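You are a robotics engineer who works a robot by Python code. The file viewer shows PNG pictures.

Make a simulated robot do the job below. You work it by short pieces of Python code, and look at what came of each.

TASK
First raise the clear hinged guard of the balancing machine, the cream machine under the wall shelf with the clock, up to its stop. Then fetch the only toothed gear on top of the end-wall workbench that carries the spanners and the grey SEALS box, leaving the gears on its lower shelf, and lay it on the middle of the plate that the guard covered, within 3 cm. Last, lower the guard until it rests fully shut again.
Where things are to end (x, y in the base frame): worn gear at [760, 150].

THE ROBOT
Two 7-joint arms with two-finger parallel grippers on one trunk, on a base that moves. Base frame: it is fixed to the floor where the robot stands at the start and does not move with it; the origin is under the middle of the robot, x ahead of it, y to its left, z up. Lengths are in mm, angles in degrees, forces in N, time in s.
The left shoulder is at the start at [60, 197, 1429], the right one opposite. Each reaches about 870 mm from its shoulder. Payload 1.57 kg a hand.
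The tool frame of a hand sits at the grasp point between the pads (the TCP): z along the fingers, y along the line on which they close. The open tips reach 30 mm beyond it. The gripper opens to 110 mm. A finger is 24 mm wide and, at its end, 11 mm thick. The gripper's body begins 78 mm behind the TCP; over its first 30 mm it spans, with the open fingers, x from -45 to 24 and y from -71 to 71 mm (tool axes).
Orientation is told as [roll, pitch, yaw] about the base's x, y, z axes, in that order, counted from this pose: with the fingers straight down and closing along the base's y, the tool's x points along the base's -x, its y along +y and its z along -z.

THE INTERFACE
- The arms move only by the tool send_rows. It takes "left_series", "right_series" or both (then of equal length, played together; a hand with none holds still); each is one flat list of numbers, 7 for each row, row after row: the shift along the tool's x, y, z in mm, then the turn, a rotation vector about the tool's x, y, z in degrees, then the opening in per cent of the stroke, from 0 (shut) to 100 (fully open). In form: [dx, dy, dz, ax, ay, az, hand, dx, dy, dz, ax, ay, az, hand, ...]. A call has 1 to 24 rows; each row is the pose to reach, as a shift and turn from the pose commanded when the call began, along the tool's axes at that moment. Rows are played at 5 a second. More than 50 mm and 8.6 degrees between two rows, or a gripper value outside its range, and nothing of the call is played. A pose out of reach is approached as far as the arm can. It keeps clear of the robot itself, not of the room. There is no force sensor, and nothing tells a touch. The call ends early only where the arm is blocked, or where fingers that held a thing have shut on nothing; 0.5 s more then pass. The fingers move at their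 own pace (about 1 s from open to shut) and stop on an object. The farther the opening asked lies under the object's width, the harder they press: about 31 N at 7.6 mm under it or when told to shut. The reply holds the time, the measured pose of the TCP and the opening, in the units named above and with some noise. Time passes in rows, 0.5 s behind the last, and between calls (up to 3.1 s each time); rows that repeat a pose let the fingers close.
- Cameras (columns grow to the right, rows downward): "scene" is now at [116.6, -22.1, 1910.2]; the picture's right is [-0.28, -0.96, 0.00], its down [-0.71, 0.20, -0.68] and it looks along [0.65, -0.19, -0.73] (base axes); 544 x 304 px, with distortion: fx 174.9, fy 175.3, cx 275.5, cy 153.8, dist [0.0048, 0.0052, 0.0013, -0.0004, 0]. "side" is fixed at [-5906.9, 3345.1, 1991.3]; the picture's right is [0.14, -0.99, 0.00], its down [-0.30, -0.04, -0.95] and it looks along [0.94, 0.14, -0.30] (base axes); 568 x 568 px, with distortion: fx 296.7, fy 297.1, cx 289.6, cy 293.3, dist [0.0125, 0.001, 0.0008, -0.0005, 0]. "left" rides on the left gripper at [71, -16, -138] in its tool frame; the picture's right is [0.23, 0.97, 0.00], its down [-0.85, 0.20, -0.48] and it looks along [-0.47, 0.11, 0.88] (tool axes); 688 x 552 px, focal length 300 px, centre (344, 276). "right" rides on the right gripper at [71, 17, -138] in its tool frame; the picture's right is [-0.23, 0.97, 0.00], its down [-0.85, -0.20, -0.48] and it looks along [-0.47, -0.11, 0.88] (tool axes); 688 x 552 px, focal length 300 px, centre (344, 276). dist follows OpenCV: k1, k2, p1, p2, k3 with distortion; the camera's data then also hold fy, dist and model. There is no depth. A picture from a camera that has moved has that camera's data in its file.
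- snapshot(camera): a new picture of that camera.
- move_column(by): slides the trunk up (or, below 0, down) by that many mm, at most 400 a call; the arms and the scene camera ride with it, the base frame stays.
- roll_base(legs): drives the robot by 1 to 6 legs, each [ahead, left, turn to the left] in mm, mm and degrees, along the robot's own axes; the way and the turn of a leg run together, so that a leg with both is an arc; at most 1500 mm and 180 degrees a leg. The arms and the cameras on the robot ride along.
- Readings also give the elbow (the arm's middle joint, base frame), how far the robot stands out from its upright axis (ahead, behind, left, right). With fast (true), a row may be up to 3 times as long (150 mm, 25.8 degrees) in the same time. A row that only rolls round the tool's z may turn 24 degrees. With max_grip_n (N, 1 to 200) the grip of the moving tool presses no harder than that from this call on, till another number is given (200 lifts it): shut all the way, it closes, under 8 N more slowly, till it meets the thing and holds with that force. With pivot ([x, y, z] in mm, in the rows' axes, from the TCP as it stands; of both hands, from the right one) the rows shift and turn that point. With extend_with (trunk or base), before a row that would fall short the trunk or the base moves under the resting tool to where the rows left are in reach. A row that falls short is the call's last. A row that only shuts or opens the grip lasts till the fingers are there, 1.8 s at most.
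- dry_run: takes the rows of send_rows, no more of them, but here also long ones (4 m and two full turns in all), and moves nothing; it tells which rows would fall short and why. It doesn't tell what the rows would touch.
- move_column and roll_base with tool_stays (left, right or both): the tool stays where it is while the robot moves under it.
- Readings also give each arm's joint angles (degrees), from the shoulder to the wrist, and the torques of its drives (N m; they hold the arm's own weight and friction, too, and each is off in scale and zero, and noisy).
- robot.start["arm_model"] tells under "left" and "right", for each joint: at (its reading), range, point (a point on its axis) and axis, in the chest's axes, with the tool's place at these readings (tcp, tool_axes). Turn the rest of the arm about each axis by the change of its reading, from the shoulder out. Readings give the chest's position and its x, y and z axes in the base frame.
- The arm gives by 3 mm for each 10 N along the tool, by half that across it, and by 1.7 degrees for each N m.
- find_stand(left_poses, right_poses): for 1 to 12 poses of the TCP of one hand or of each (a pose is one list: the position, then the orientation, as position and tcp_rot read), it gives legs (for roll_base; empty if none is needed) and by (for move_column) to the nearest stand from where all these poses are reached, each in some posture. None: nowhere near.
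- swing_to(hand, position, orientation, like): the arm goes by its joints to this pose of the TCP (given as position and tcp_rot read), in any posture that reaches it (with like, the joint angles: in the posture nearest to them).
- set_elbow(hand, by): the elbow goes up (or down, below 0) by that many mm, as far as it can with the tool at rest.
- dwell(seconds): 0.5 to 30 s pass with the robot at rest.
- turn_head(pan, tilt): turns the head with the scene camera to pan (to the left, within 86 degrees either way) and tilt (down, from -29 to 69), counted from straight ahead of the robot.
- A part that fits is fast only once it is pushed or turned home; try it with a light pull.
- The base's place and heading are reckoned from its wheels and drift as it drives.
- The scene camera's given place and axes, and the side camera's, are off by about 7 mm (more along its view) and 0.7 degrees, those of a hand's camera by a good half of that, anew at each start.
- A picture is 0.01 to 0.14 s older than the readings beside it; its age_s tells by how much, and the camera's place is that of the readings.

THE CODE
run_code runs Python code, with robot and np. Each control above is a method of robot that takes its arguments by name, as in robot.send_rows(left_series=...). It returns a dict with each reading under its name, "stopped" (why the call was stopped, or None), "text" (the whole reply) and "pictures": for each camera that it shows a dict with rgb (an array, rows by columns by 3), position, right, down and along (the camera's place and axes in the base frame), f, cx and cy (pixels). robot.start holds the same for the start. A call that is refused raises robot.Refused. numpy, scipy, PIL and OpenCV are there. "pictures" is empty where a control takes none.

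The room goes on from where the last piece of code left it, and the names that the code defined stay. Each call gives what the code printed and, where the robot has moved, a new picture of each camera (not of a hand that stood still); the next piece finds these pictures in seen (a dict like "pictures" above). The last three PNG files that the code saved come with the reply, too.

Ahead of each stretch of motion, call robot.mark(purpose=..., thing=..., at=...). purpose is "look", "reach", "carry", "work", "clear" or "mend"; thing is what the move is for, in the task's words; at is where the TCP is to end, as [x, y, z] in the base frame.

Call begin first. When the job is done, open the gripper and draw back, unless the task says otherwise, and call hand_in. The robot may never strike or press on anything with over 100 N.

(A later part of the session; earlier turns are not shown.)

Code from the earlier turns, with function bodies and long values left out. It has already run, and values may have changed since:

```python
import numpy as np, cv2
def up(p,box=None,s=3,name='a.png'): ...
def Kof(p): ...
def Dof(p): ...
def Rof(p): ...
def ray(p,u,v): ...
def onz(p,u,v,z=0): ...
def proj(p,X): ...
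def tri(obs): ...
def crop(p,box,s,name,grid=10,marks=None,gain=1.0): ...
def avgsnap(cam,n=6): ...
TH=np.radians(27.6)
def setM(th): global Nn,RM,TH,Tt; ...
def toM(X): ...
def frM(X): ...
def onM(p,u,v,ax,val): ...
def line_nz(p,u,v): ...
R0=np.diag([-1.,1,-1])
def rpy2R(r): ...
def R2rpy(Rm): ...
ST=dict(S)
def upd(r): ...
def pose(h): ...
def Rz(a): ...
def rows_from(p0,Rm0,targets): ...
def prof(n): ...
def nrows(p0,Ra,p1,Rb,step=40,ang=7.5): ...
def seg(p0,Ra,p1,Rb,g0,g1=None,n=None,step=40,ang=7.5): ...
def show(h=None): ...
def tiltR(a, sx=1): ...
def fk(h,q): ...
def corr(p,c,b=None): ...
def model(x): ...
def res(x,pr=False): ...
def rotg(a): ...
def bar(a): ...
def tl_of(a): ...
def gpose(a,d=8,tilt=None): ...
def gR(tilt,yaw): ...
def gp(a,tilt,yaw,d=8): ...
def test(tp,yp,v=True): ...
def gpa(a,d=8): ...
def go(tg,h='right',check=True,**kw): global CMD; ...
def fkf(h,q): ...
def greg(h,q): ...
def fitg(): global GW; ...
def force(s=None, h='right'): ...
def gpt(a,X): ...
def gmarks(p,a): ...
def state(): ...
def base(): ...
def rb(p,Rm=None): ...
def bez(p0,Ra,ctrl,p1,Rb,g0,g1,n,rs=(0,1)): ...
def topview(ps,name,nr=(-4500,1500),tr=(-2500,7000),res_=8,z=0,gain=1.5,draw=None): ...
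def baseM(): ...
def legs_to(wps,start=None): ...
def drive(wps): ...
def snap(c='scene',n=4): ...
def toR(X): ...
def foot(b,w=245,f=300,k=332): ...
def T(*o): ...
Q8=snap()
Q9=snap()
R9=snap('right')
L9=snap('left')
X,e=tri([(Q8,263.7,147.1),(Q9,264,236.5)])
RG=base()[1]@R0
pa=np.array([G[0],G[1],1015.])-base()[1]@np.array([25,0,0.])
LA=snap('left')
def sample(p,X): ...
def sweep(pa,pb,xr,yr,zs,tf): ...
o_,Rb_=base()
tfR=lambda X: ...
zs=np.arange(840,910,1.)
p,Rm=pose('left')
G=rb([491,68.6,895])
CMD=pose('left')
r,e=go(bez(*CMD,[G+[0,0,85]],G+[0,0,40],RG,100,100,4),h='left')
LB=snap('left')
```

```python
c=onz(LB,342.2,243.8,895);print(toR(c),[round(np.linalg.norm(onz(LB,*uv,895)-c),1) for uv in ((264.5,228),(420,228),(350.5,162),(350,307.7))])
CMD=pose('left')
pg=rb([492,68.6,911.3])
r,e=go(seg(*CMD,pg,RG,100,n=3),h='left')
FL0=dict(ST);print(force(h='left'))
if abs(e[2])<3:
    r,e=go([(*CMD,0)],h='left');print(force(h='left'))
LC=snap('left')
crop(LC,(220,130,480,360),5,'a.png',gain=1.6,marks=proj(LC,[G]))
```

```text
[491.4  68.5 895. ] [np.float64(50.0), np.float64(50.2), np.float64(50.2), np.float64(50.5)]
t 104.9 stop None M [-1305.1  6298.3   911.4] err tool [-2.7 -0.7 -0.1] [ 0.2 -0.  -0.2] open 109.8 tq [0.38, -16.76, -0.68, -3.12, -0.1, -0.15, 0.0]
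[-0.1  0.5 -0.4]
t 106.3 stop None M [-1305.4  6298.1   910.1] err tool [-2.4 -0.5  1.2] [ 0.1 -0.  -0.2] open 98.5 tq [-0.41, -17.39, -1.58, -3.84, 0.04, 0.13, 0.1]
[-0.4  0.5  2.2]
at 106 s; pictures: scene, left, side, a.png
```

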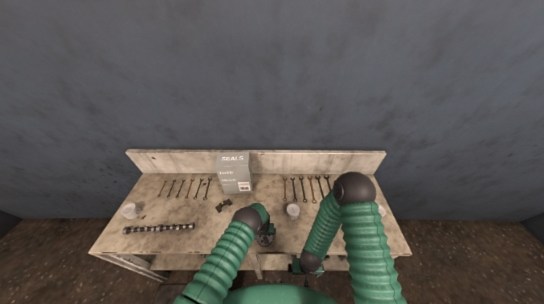

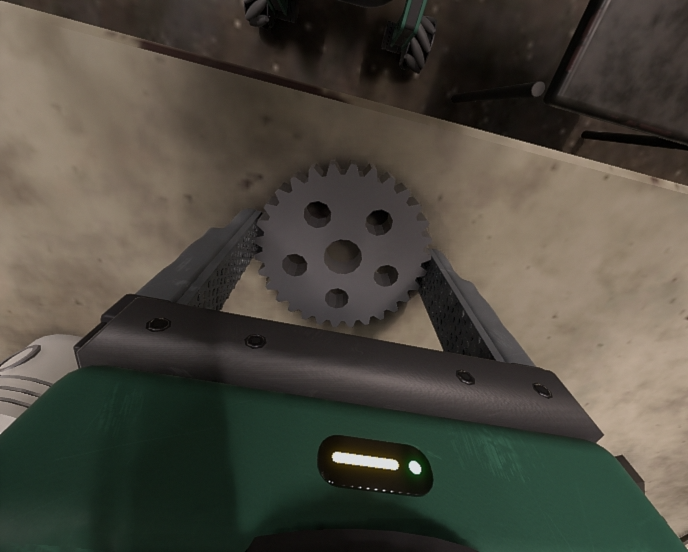

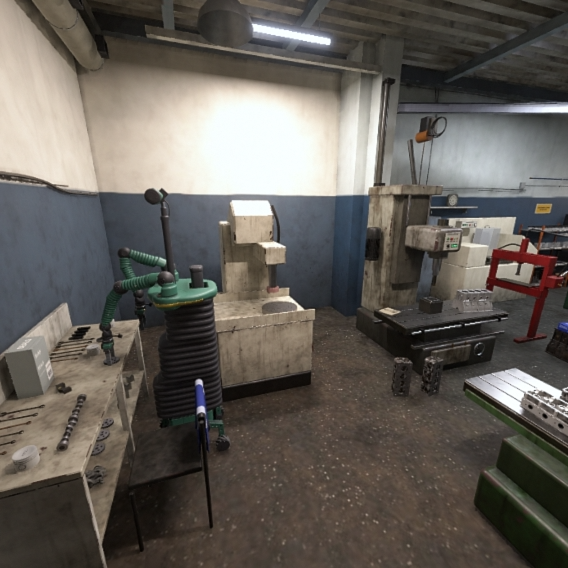

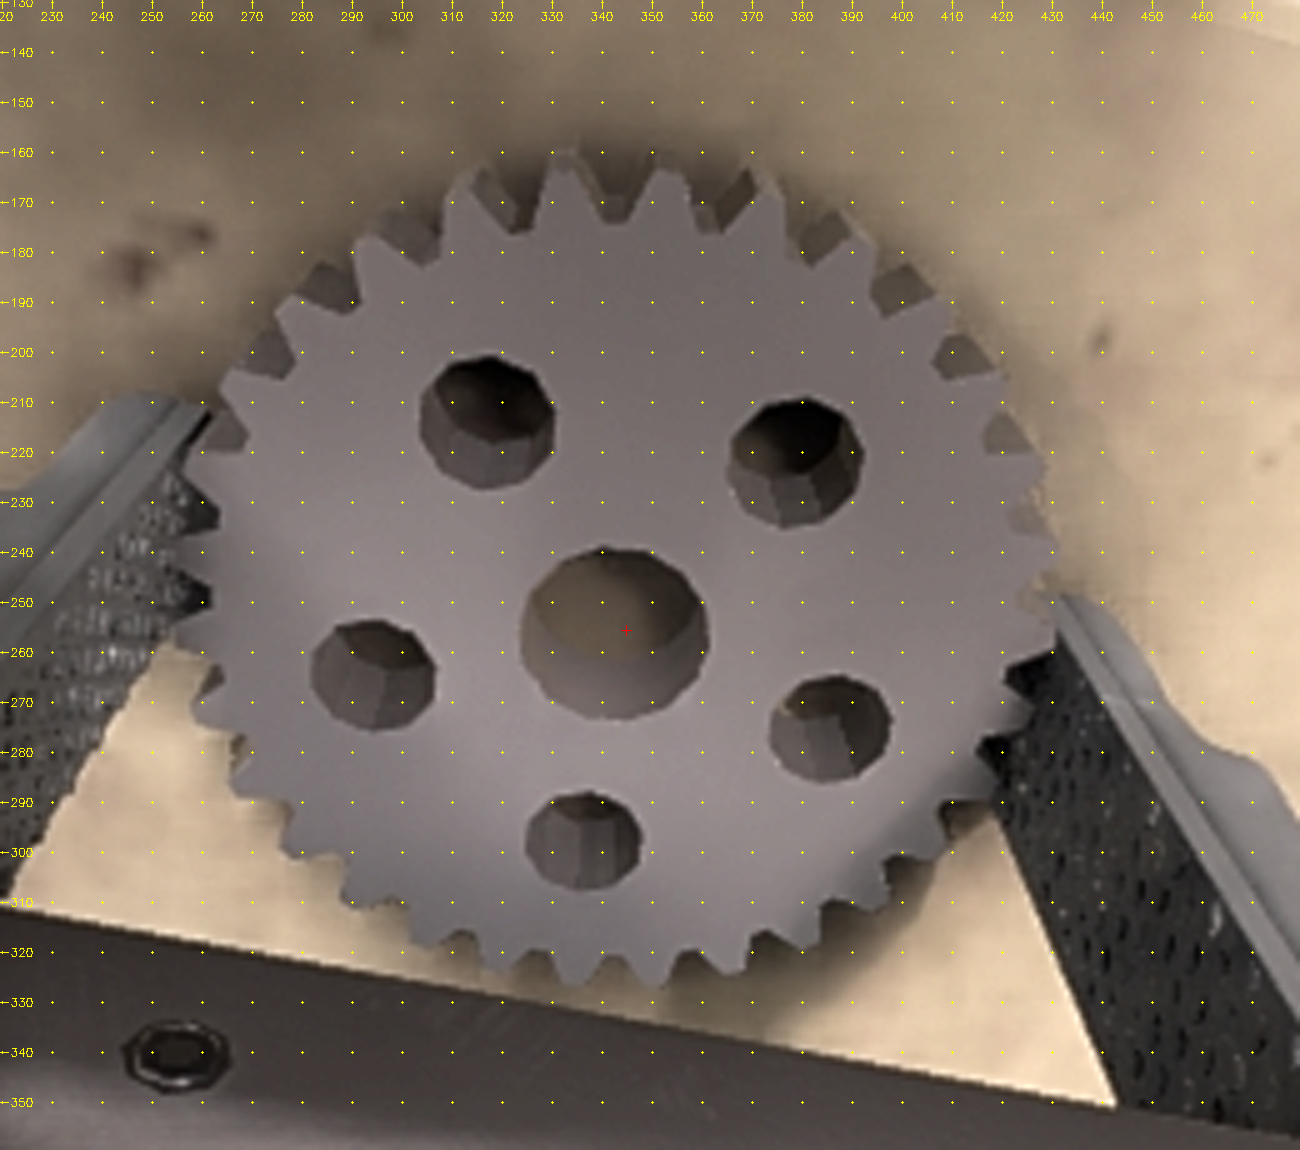

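```python
GRIPZ=ST['left_position'][2]
robot.mark(purpose='carry',thing='toothed gear, to the plate of the balancing machine',at=[760.,150.,920.])
r,e=go(seg(*CMD,CMD[0]+[0,0,55],RG,0,n=4),h='left');print(force(h='left'))
def slip(pa,pb):
    f=lambda p:cv2.GaussianBlur(p['rgb'].astype('f4').mean(2),(0,0),1)-cv2.GaussianBlur(p['rgb'].astype('f4').mean(2),(0,0),5)
    m=cv2.matchTemplate(f(pb)[165:340,245:435],f(pa)[195:310,275:405],cv2.TM_CCOEFF_NORMED);_,v,_,l=cv2.minMaxLoc(m);return round(v,2),l[0]-30,l[1]-30
LD=snap('left');s_=slip(LC,LD);print(s_)
if ST['left_opening']>95 and s_[0]>.6 and max(abs(s_[1]),abs(s_[2]))<=3:
    pc=rb([295,120,1075])
    r,e=go(bez(*CMD,[CMD[0]+[0,0,80]],pc,RG,0,0,9),h='left');print(force(h='left'))
    LE=snap('left');print(slip(LC,LE),ST['stands out'])
```

```text
t 107.7 stop None M [-1304.9  6295.7   965.5] err tool [-0.1 -1.1  0.8] [ 0.1 -0.  -0.2] open 98.5 tq [0.67, -20.33, -0.61, -4.19, -0.14, -0.09, -0.08]
[0.1 0.4 7.5]
(0.31, 0, 0)
at 108 s; pictures: scene, left, side
```

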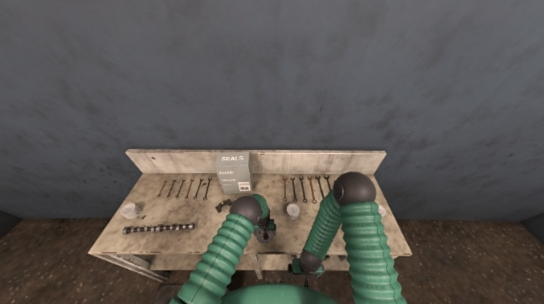

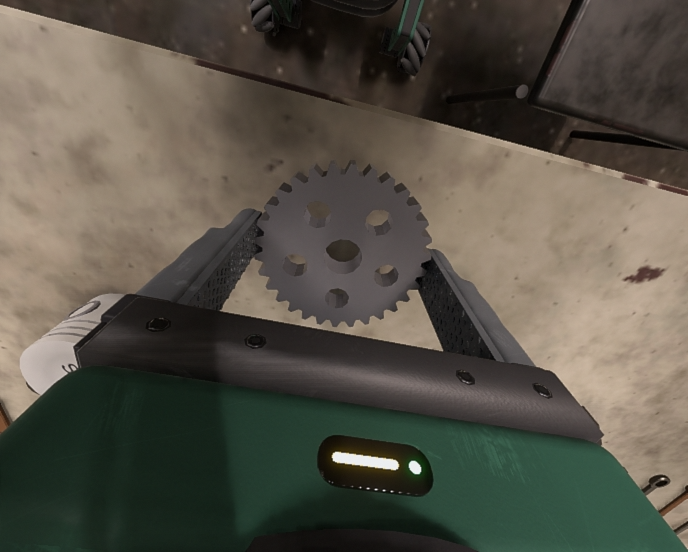

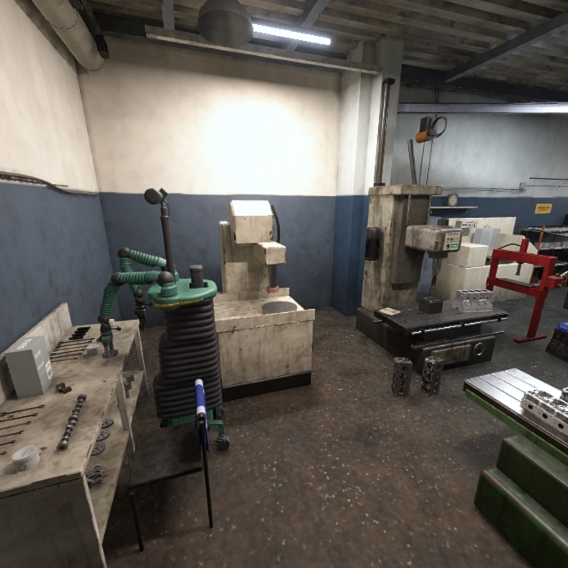

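```python
pc=rb([295,120,1075])
r,e=go(bez(*CMD,[CMD[0]+[0,0,80]],pc,RG,0,0,9),h='left');print(force(h='left'),ST['stands out'])
LE=snap('left');print(slip(LD,LE))
def baseM():
    x,y,h=ST['robot x, y, heading'];m=toM([x,y,0]);return np.array([m[0],m[1],(h-np.degrees(TH)+180)%360-180])
if ST['left_opening']>95:
    r=drive([(-1308,5280,86),(-1600,4970,135),(-1815,4620,262)])
    Q10=snap();R10=snap('right');L10=snap('left');B10=baseM()
    print(ST['left_opening'],slip(LE,L10))
    topview([Q10,R10],'a.png',nr=(-3200,-200),tr=(600,5200),res_=4,draw=[foot(B10)])
    crop(Q10,(0,0,544,304),3,'b.png',grid=20,gain=1.3)
```

```text
t 110.4 stop None M [-1369.2  6104.4  1072.8] err tool [-1.8 -1.7  2.2] [ 0.1 -0.1 -0.2] open 98.4 tq [-0.27, -13.35, 0.69, 0.74, -0.08, -0.04, -0.02]
[0.7 0.  6.1] [414.0, 332.0, 308.0, 301.0]
(0.16, -2, 1)
[[-521.4, -0.2, 0.0], [-194.0, 394.0, 49.0], [390.0, 326.6, 127.0]]
stopped None t 121.2 base [-1812.9  4603.8   -96.6] [414.0, 326.0, 297.0, 303.0]
98.4 (0.24, 0, -1)
at 121 s; pictures: scene, right, left, side, a.png, b.png
```

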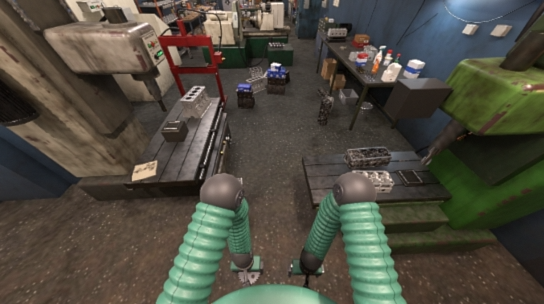

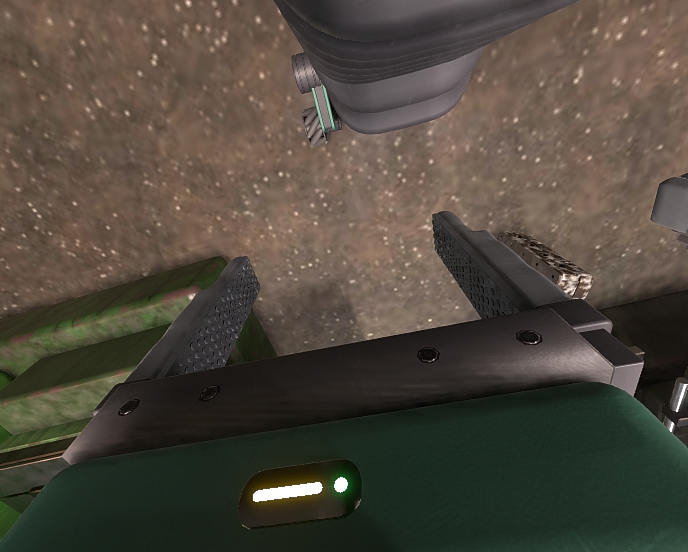

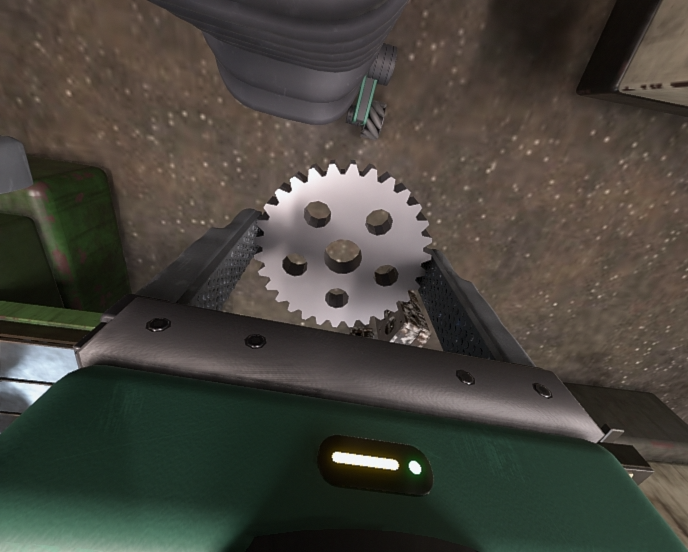

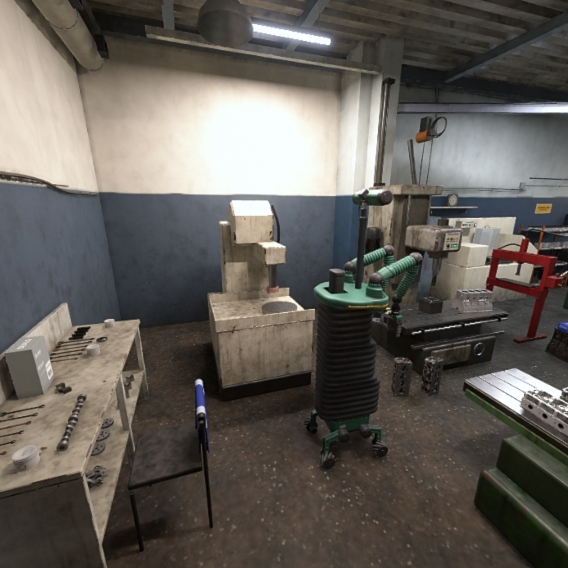

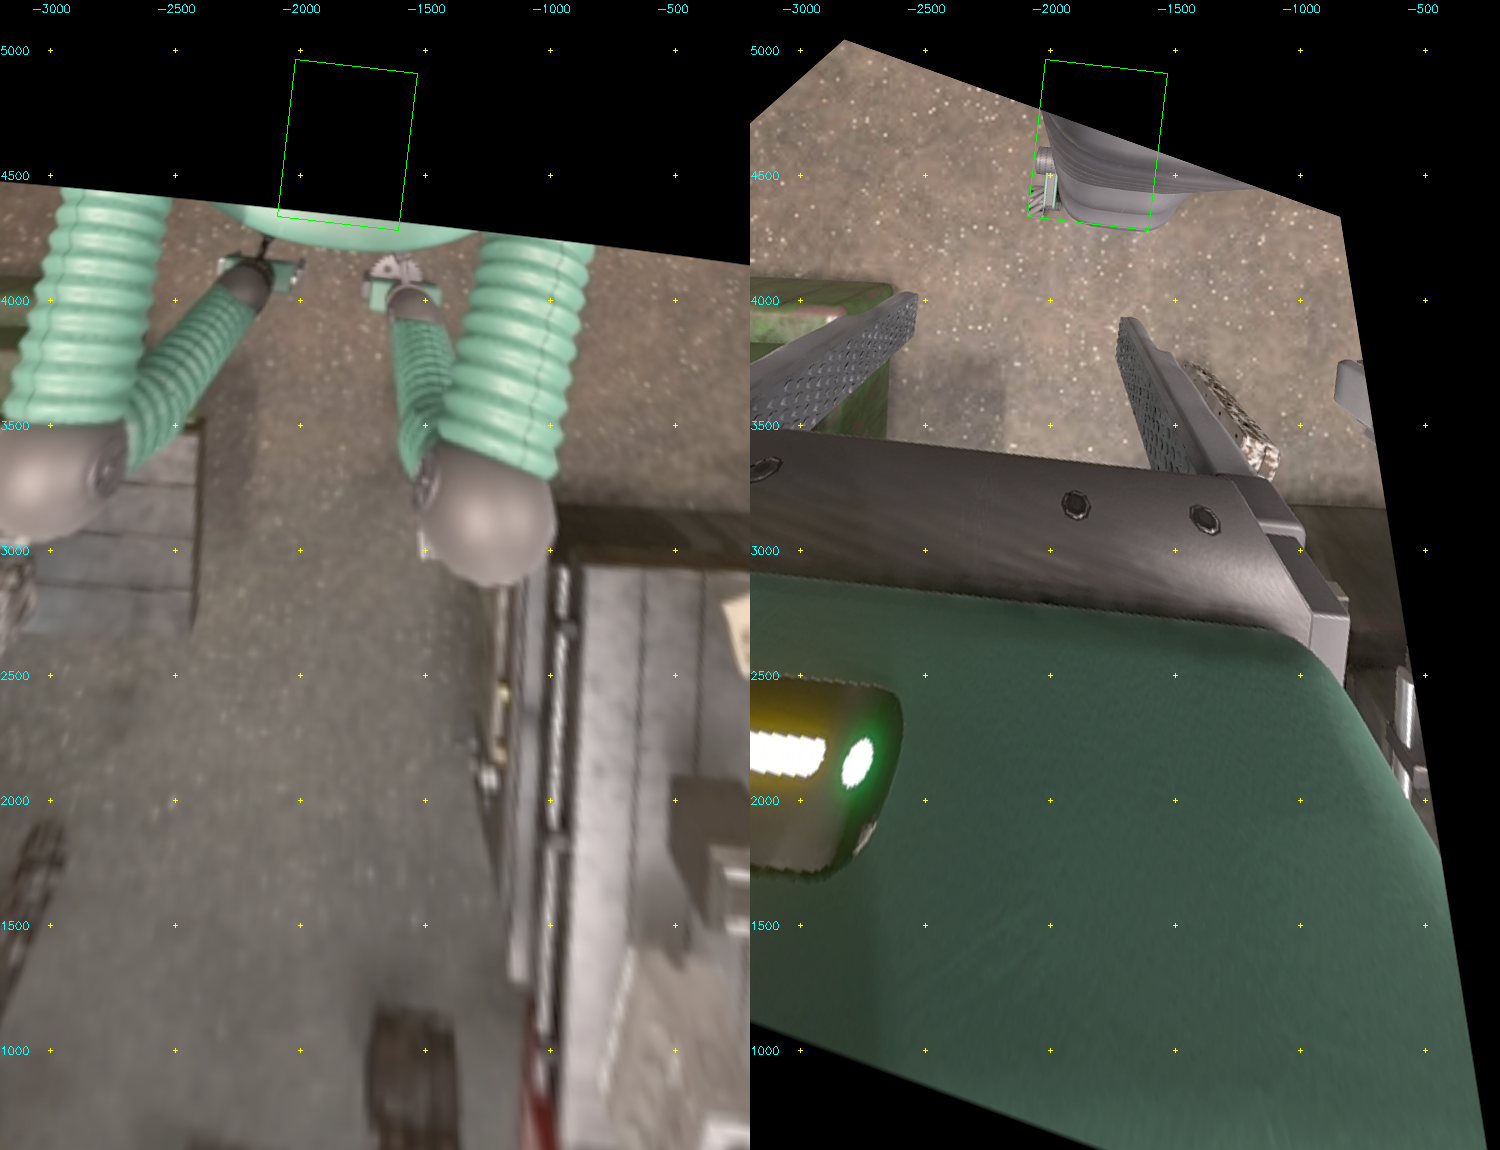

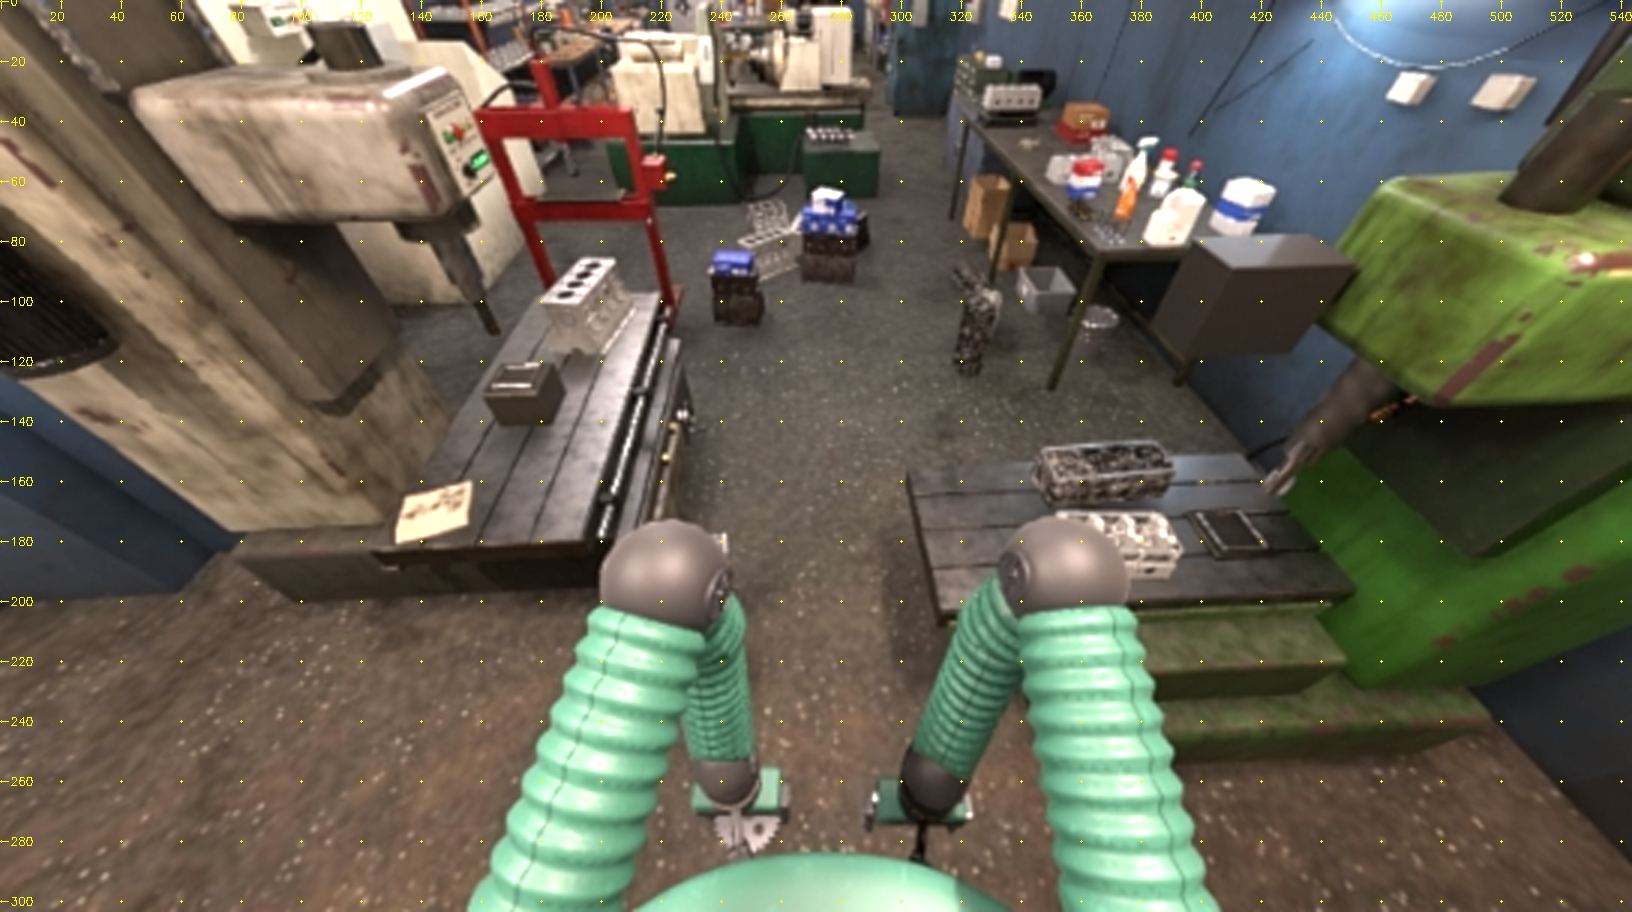

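```python
print('green',onM(Q10,313.5,203.5,2,595),onM(Q10,302,156,2,595),'head',onM(Q10,242,181,2,345),onM(L10,352,333,2,0))
r=drive([(-1882,4170,-93)])
Q11=snap();R11=snap('right');L11=snap('left');B11=baseM()
topview([R11,L11],'a.png',nr=(-2800,-1000),tr=(2700,4600),res_=2.5,draw=[foot(B11),foot((-1920,3400,-93))])
```

```text
green [-2235.8  3772.2   595. ] [-2257.8  3207.8   595. ] head [-1579.   3285.3   345. ] [-1585.1  3379.8     0. ]
[[438.1, -32.5, 3.6]]
stopped None t 124.3 base [-1879.9  4172.9   -93.4] [416.0, 321.0, 300.0, 305.0]
at 124 s; pictures: scene, right, left, side, a.png
```

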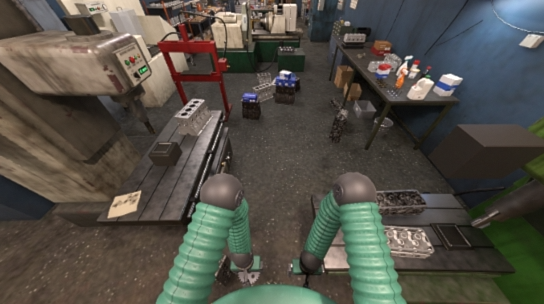

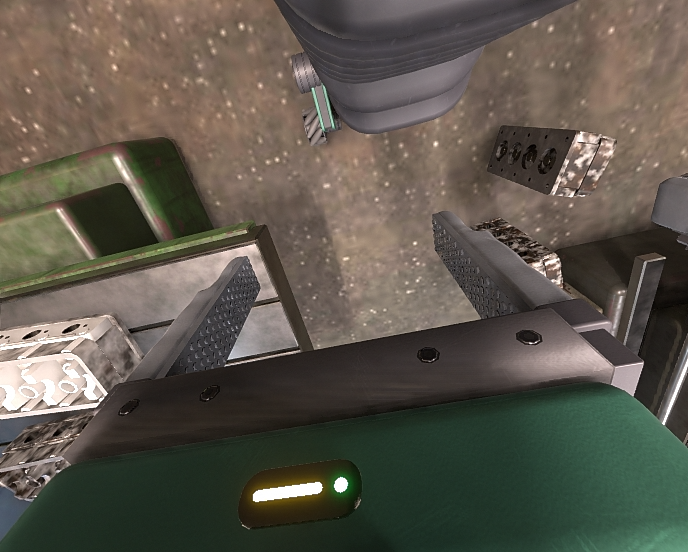

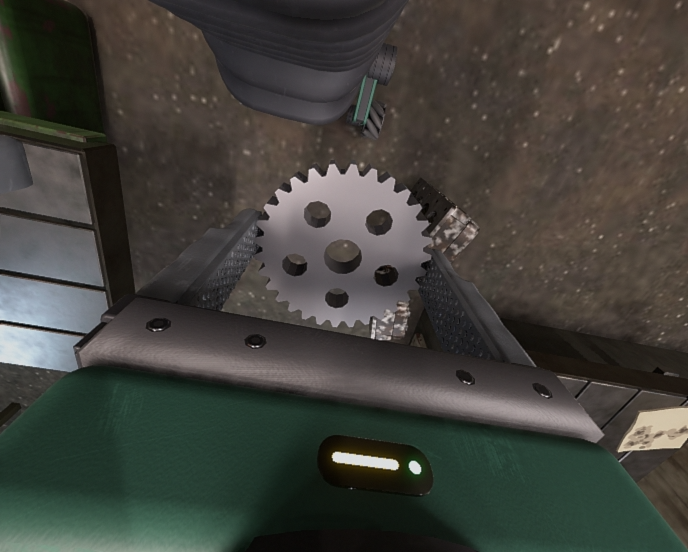

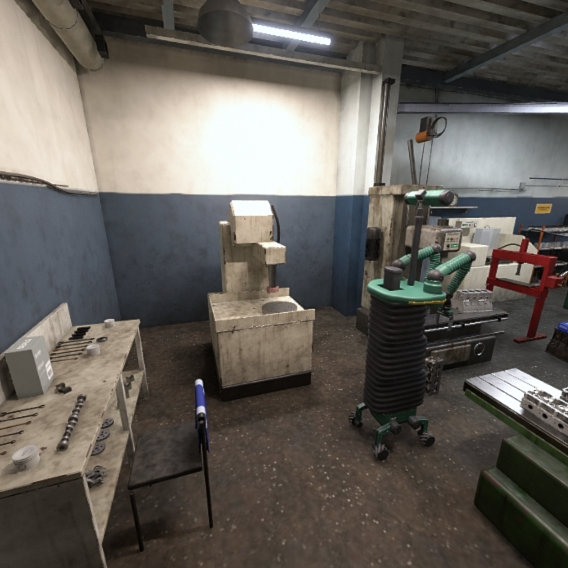

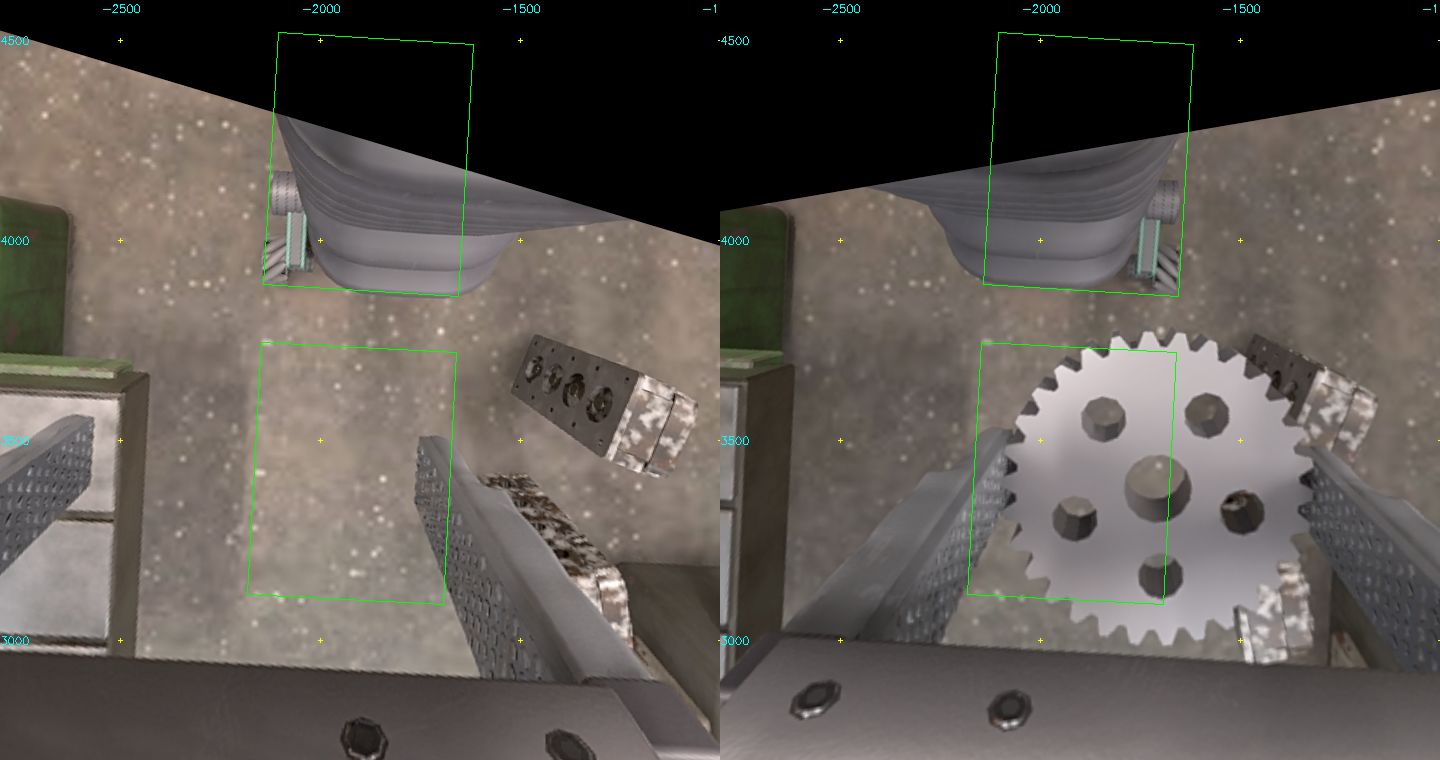

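```python
r=drive([(-1978,2750,-93.4),(-2015,2130,-93.4),(-1880,1670,-3)])
Q12=snap();R12=snap('right');L12=snap('left');B12=baseM();print(ST['left_opening'])
topview([Q12,R12],'a.png',nr=(-2300,1000),tr=(0,2600),res_=4,draw=[foot(B12)])
crop(Q12,(0,0,544,304),3,'b.png',grid=20,gain=1.3)
```

```text
[[1426.2, -13.5, 0.0], [621.1, -0.2, 0.0], [481.3, -229.0, 90.4]]
stopped None t 138.5 base [-1922.8  1672.3    -3.9] [414.0, 328.0, 305.0, 299.0]
98.4
at 139 s; pictures: scene, right, left, side, a.png, b.png
```

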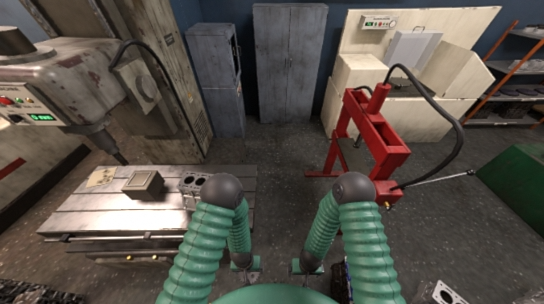

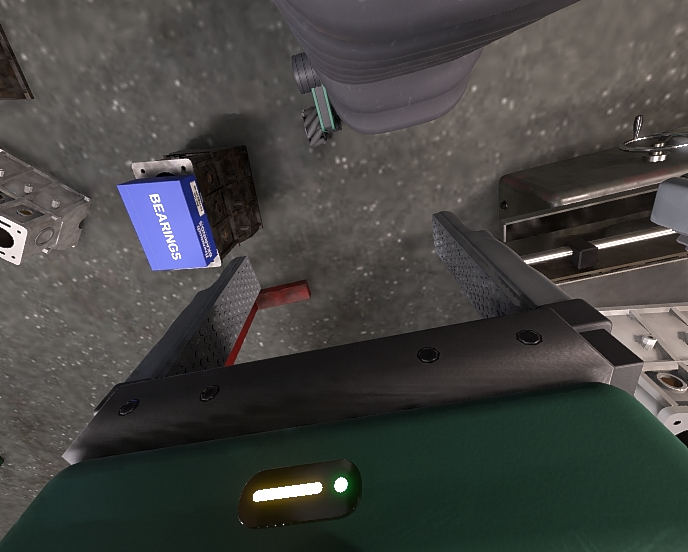

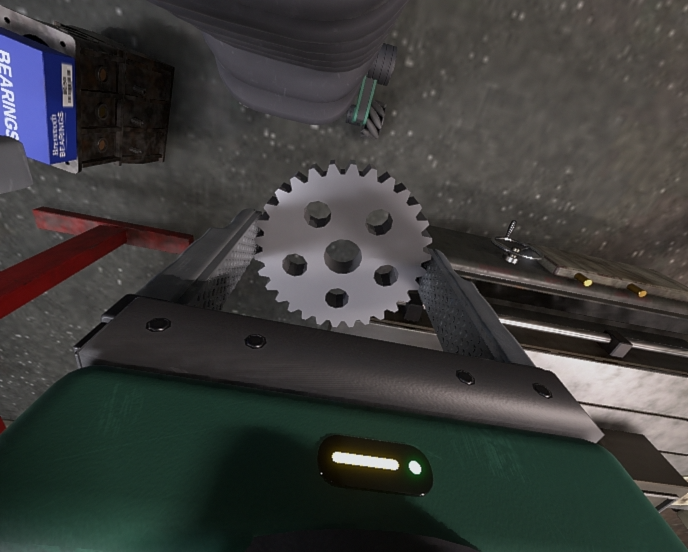

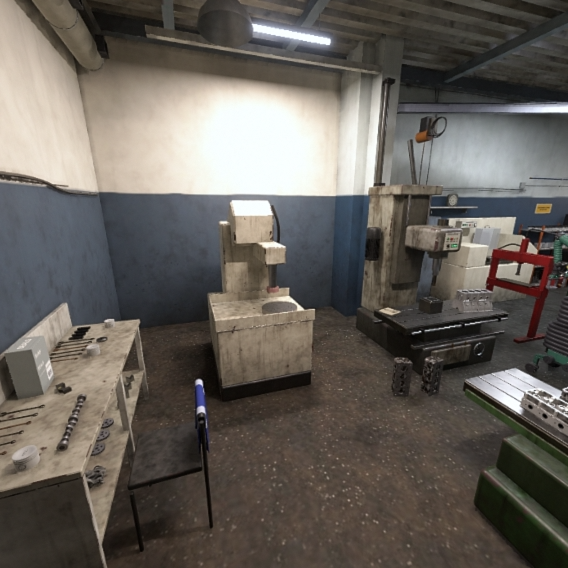

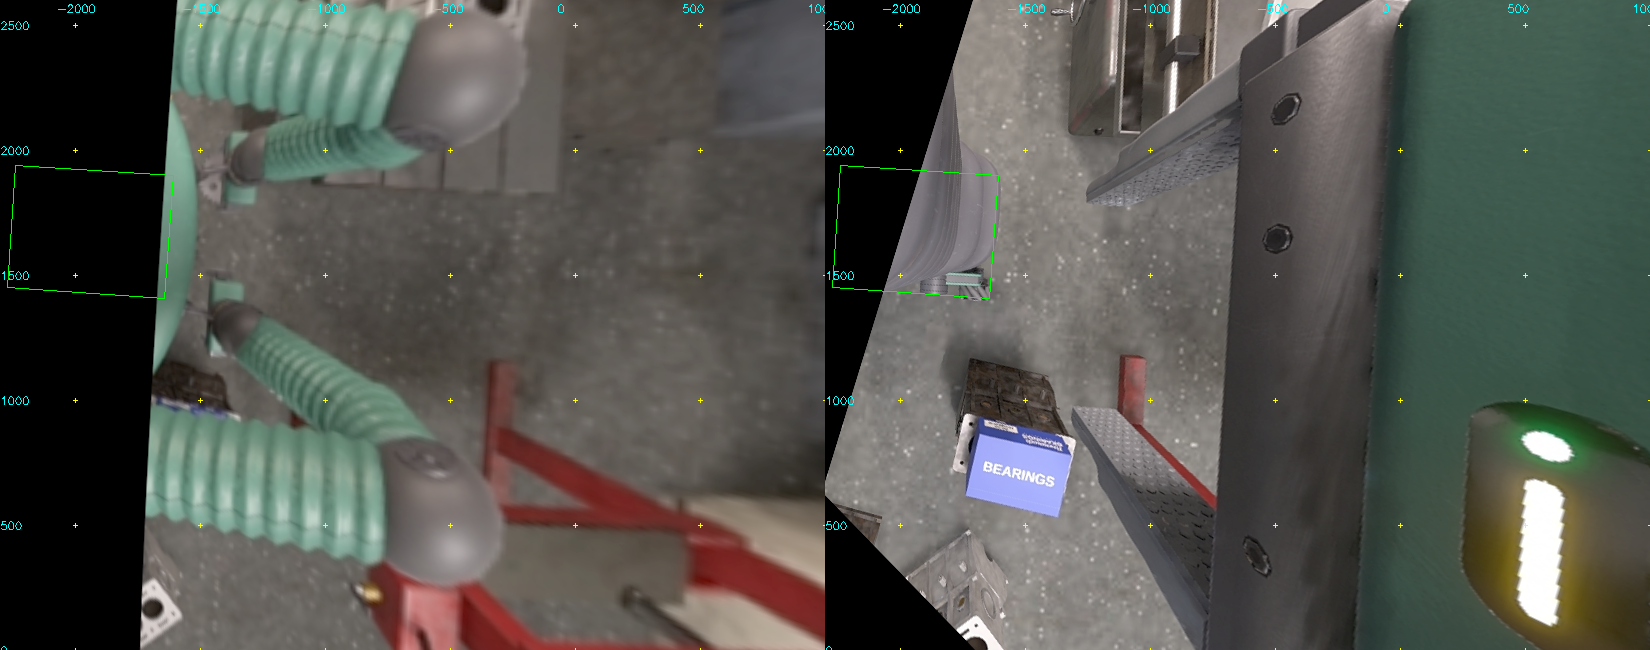

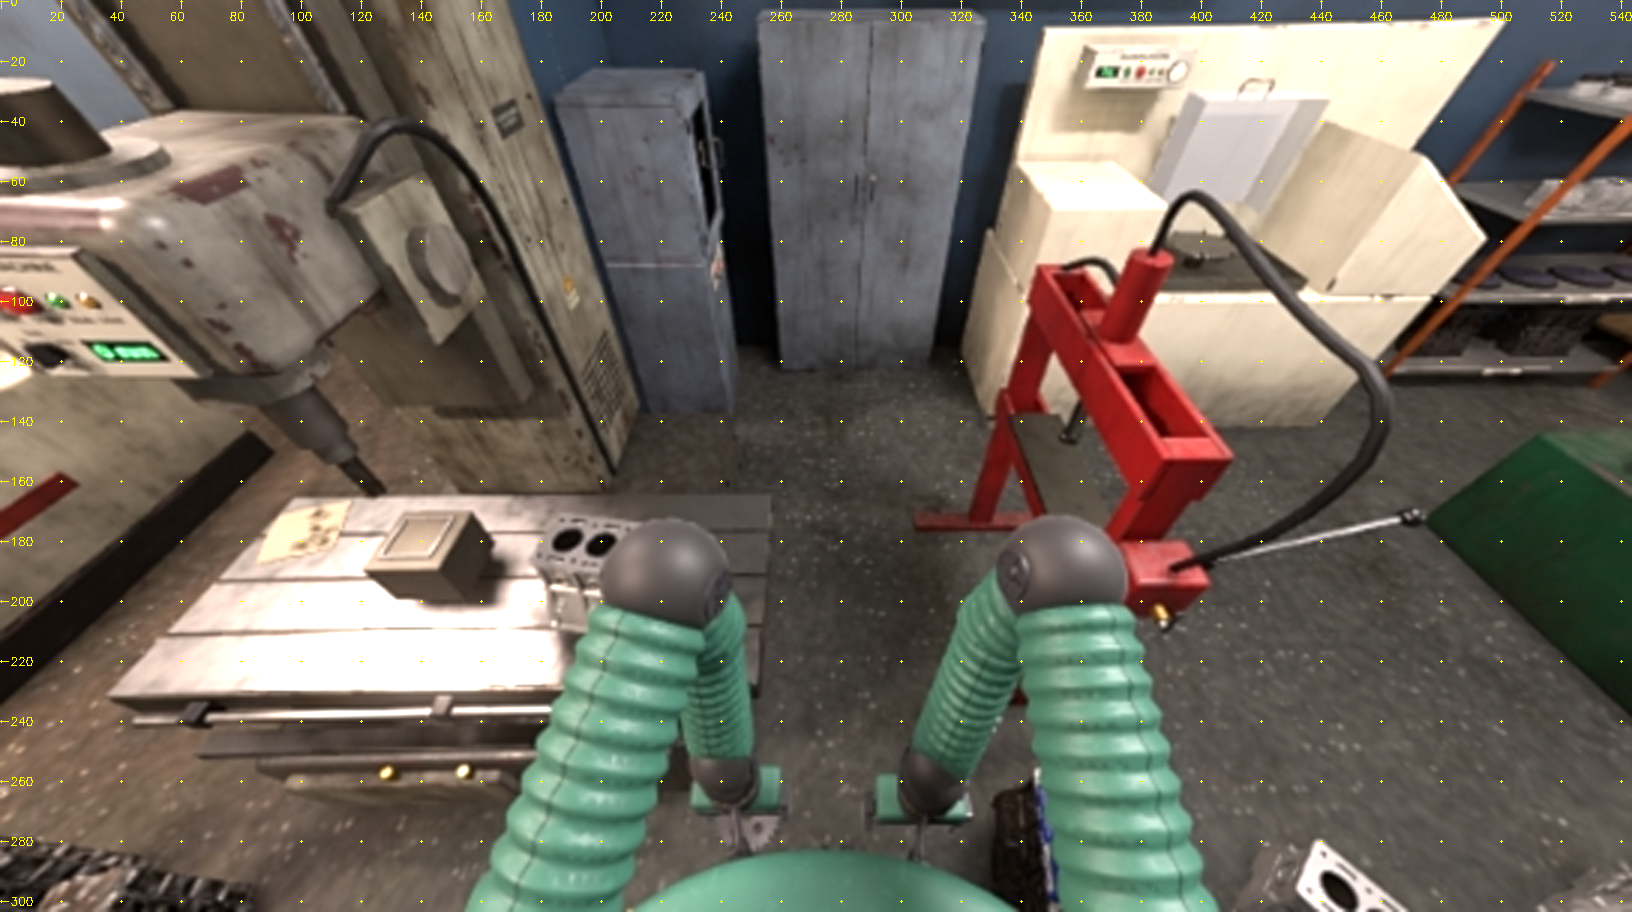

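```python
print('table',onM(Q12,256.7,164.3,2,600),onM(Q12,252.5,227,2,600),'feet',onM(Q12,304,176,2,0),onM(R12,307,281,2,0))
r=drive([(-1660,1525,-1.8)])
b=baseM()
R13=snap('right');L13=snap('left');Q13=snap();B13=b
topview([R13,Q13],'a.png',nr=(-2100,500),tr=(500,2400),res_=3.3,draw=[foot(b),foot((-1075,1506,-1.8)),foot((-300,1482,-1.8))])
```

```text
table [-600.3 1778.3  600. ] [-1242.5  1802.7   600. ] feet [-334.4 1165.5    0. ] [-1109.1  1185.7     0. ]
[[269.8, -134.0, 2.1]]
stopped None t 141.2 base [-1656.5  1523.5    -2. ] [415.0, 324.0, 302.0, 294.0]
at 141 s; pictures: scene, right, left, side, a.png
```

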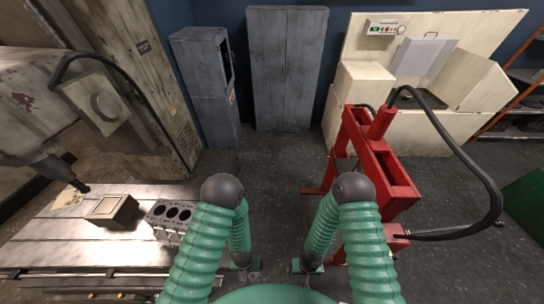

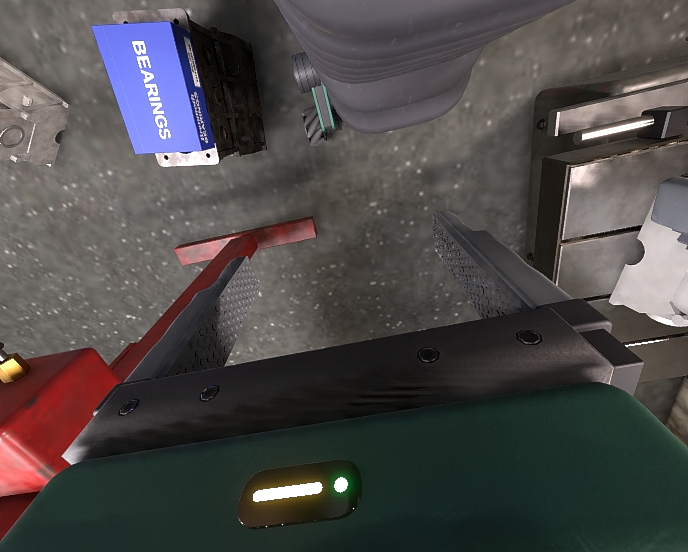

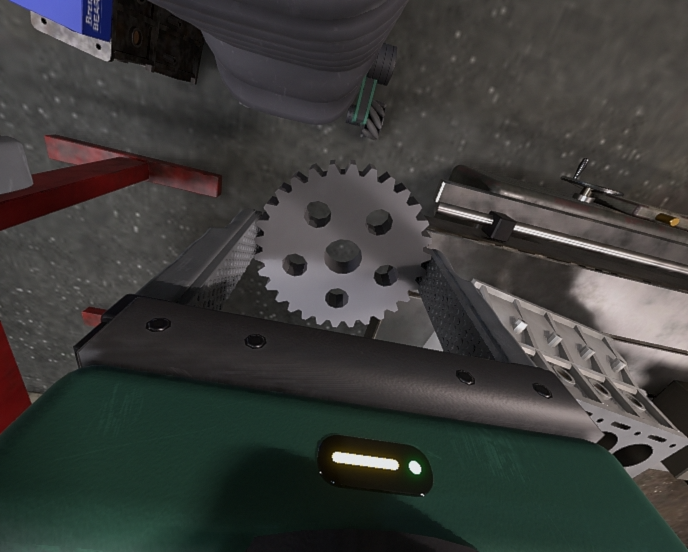

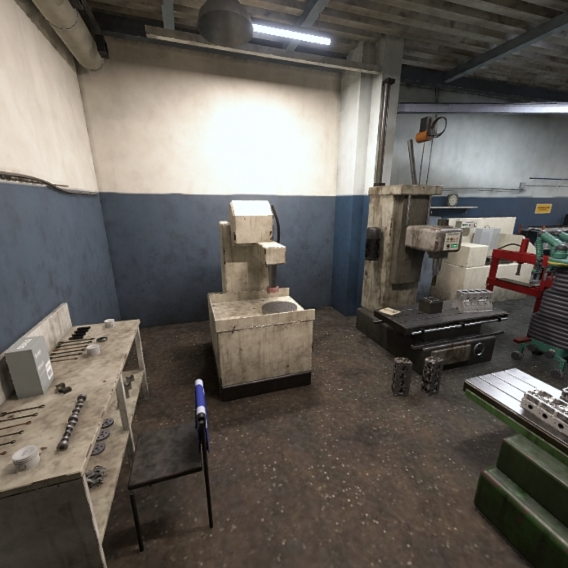

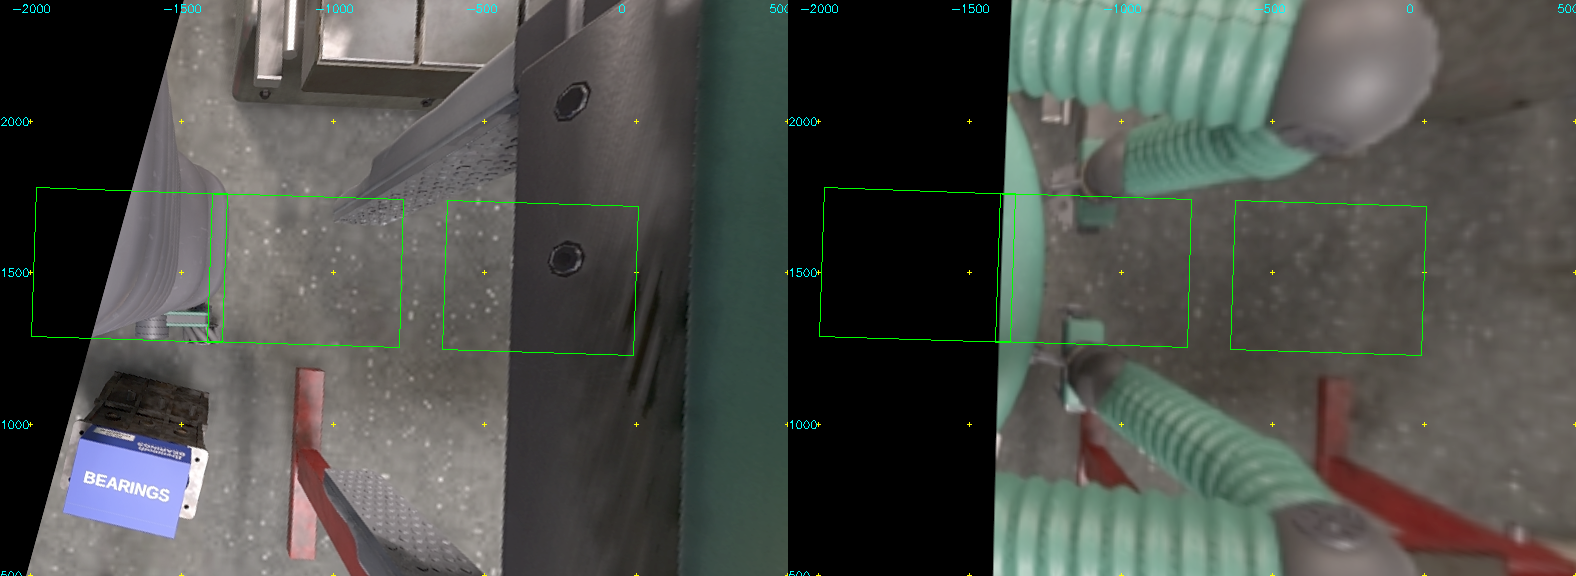

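```python
r=drive([(-720,1494,-1.9)])
r=drive([(130,1466,-1.9),(130,1400,-90)])
Q14=snap();R14=snap('right');L14=snap('left');B14=baseM();print(ST['left_opening'])
topview([Q14,R14,L14],'a.png',nr=(-700,800),tr=(-1200,1900),res_=3,draw=[foot(B14)])
```

```text
[[937.0, 2.4, 0.1]]
stopped None t 146.1 base [-697.6 1497.2   -2.3] [418.0, 325.0, 303.0, 293.0]
[[828.2, -0.9, 0.4], [52.5, -50.7, -88.1]]
stopped None t 154.0 base [ 125.3 1399.4  -92. ] [414.0, 311.0, 291.0, 292.0]
98.4
at 154 s; pictures: scene, right, left, side, a.png
```

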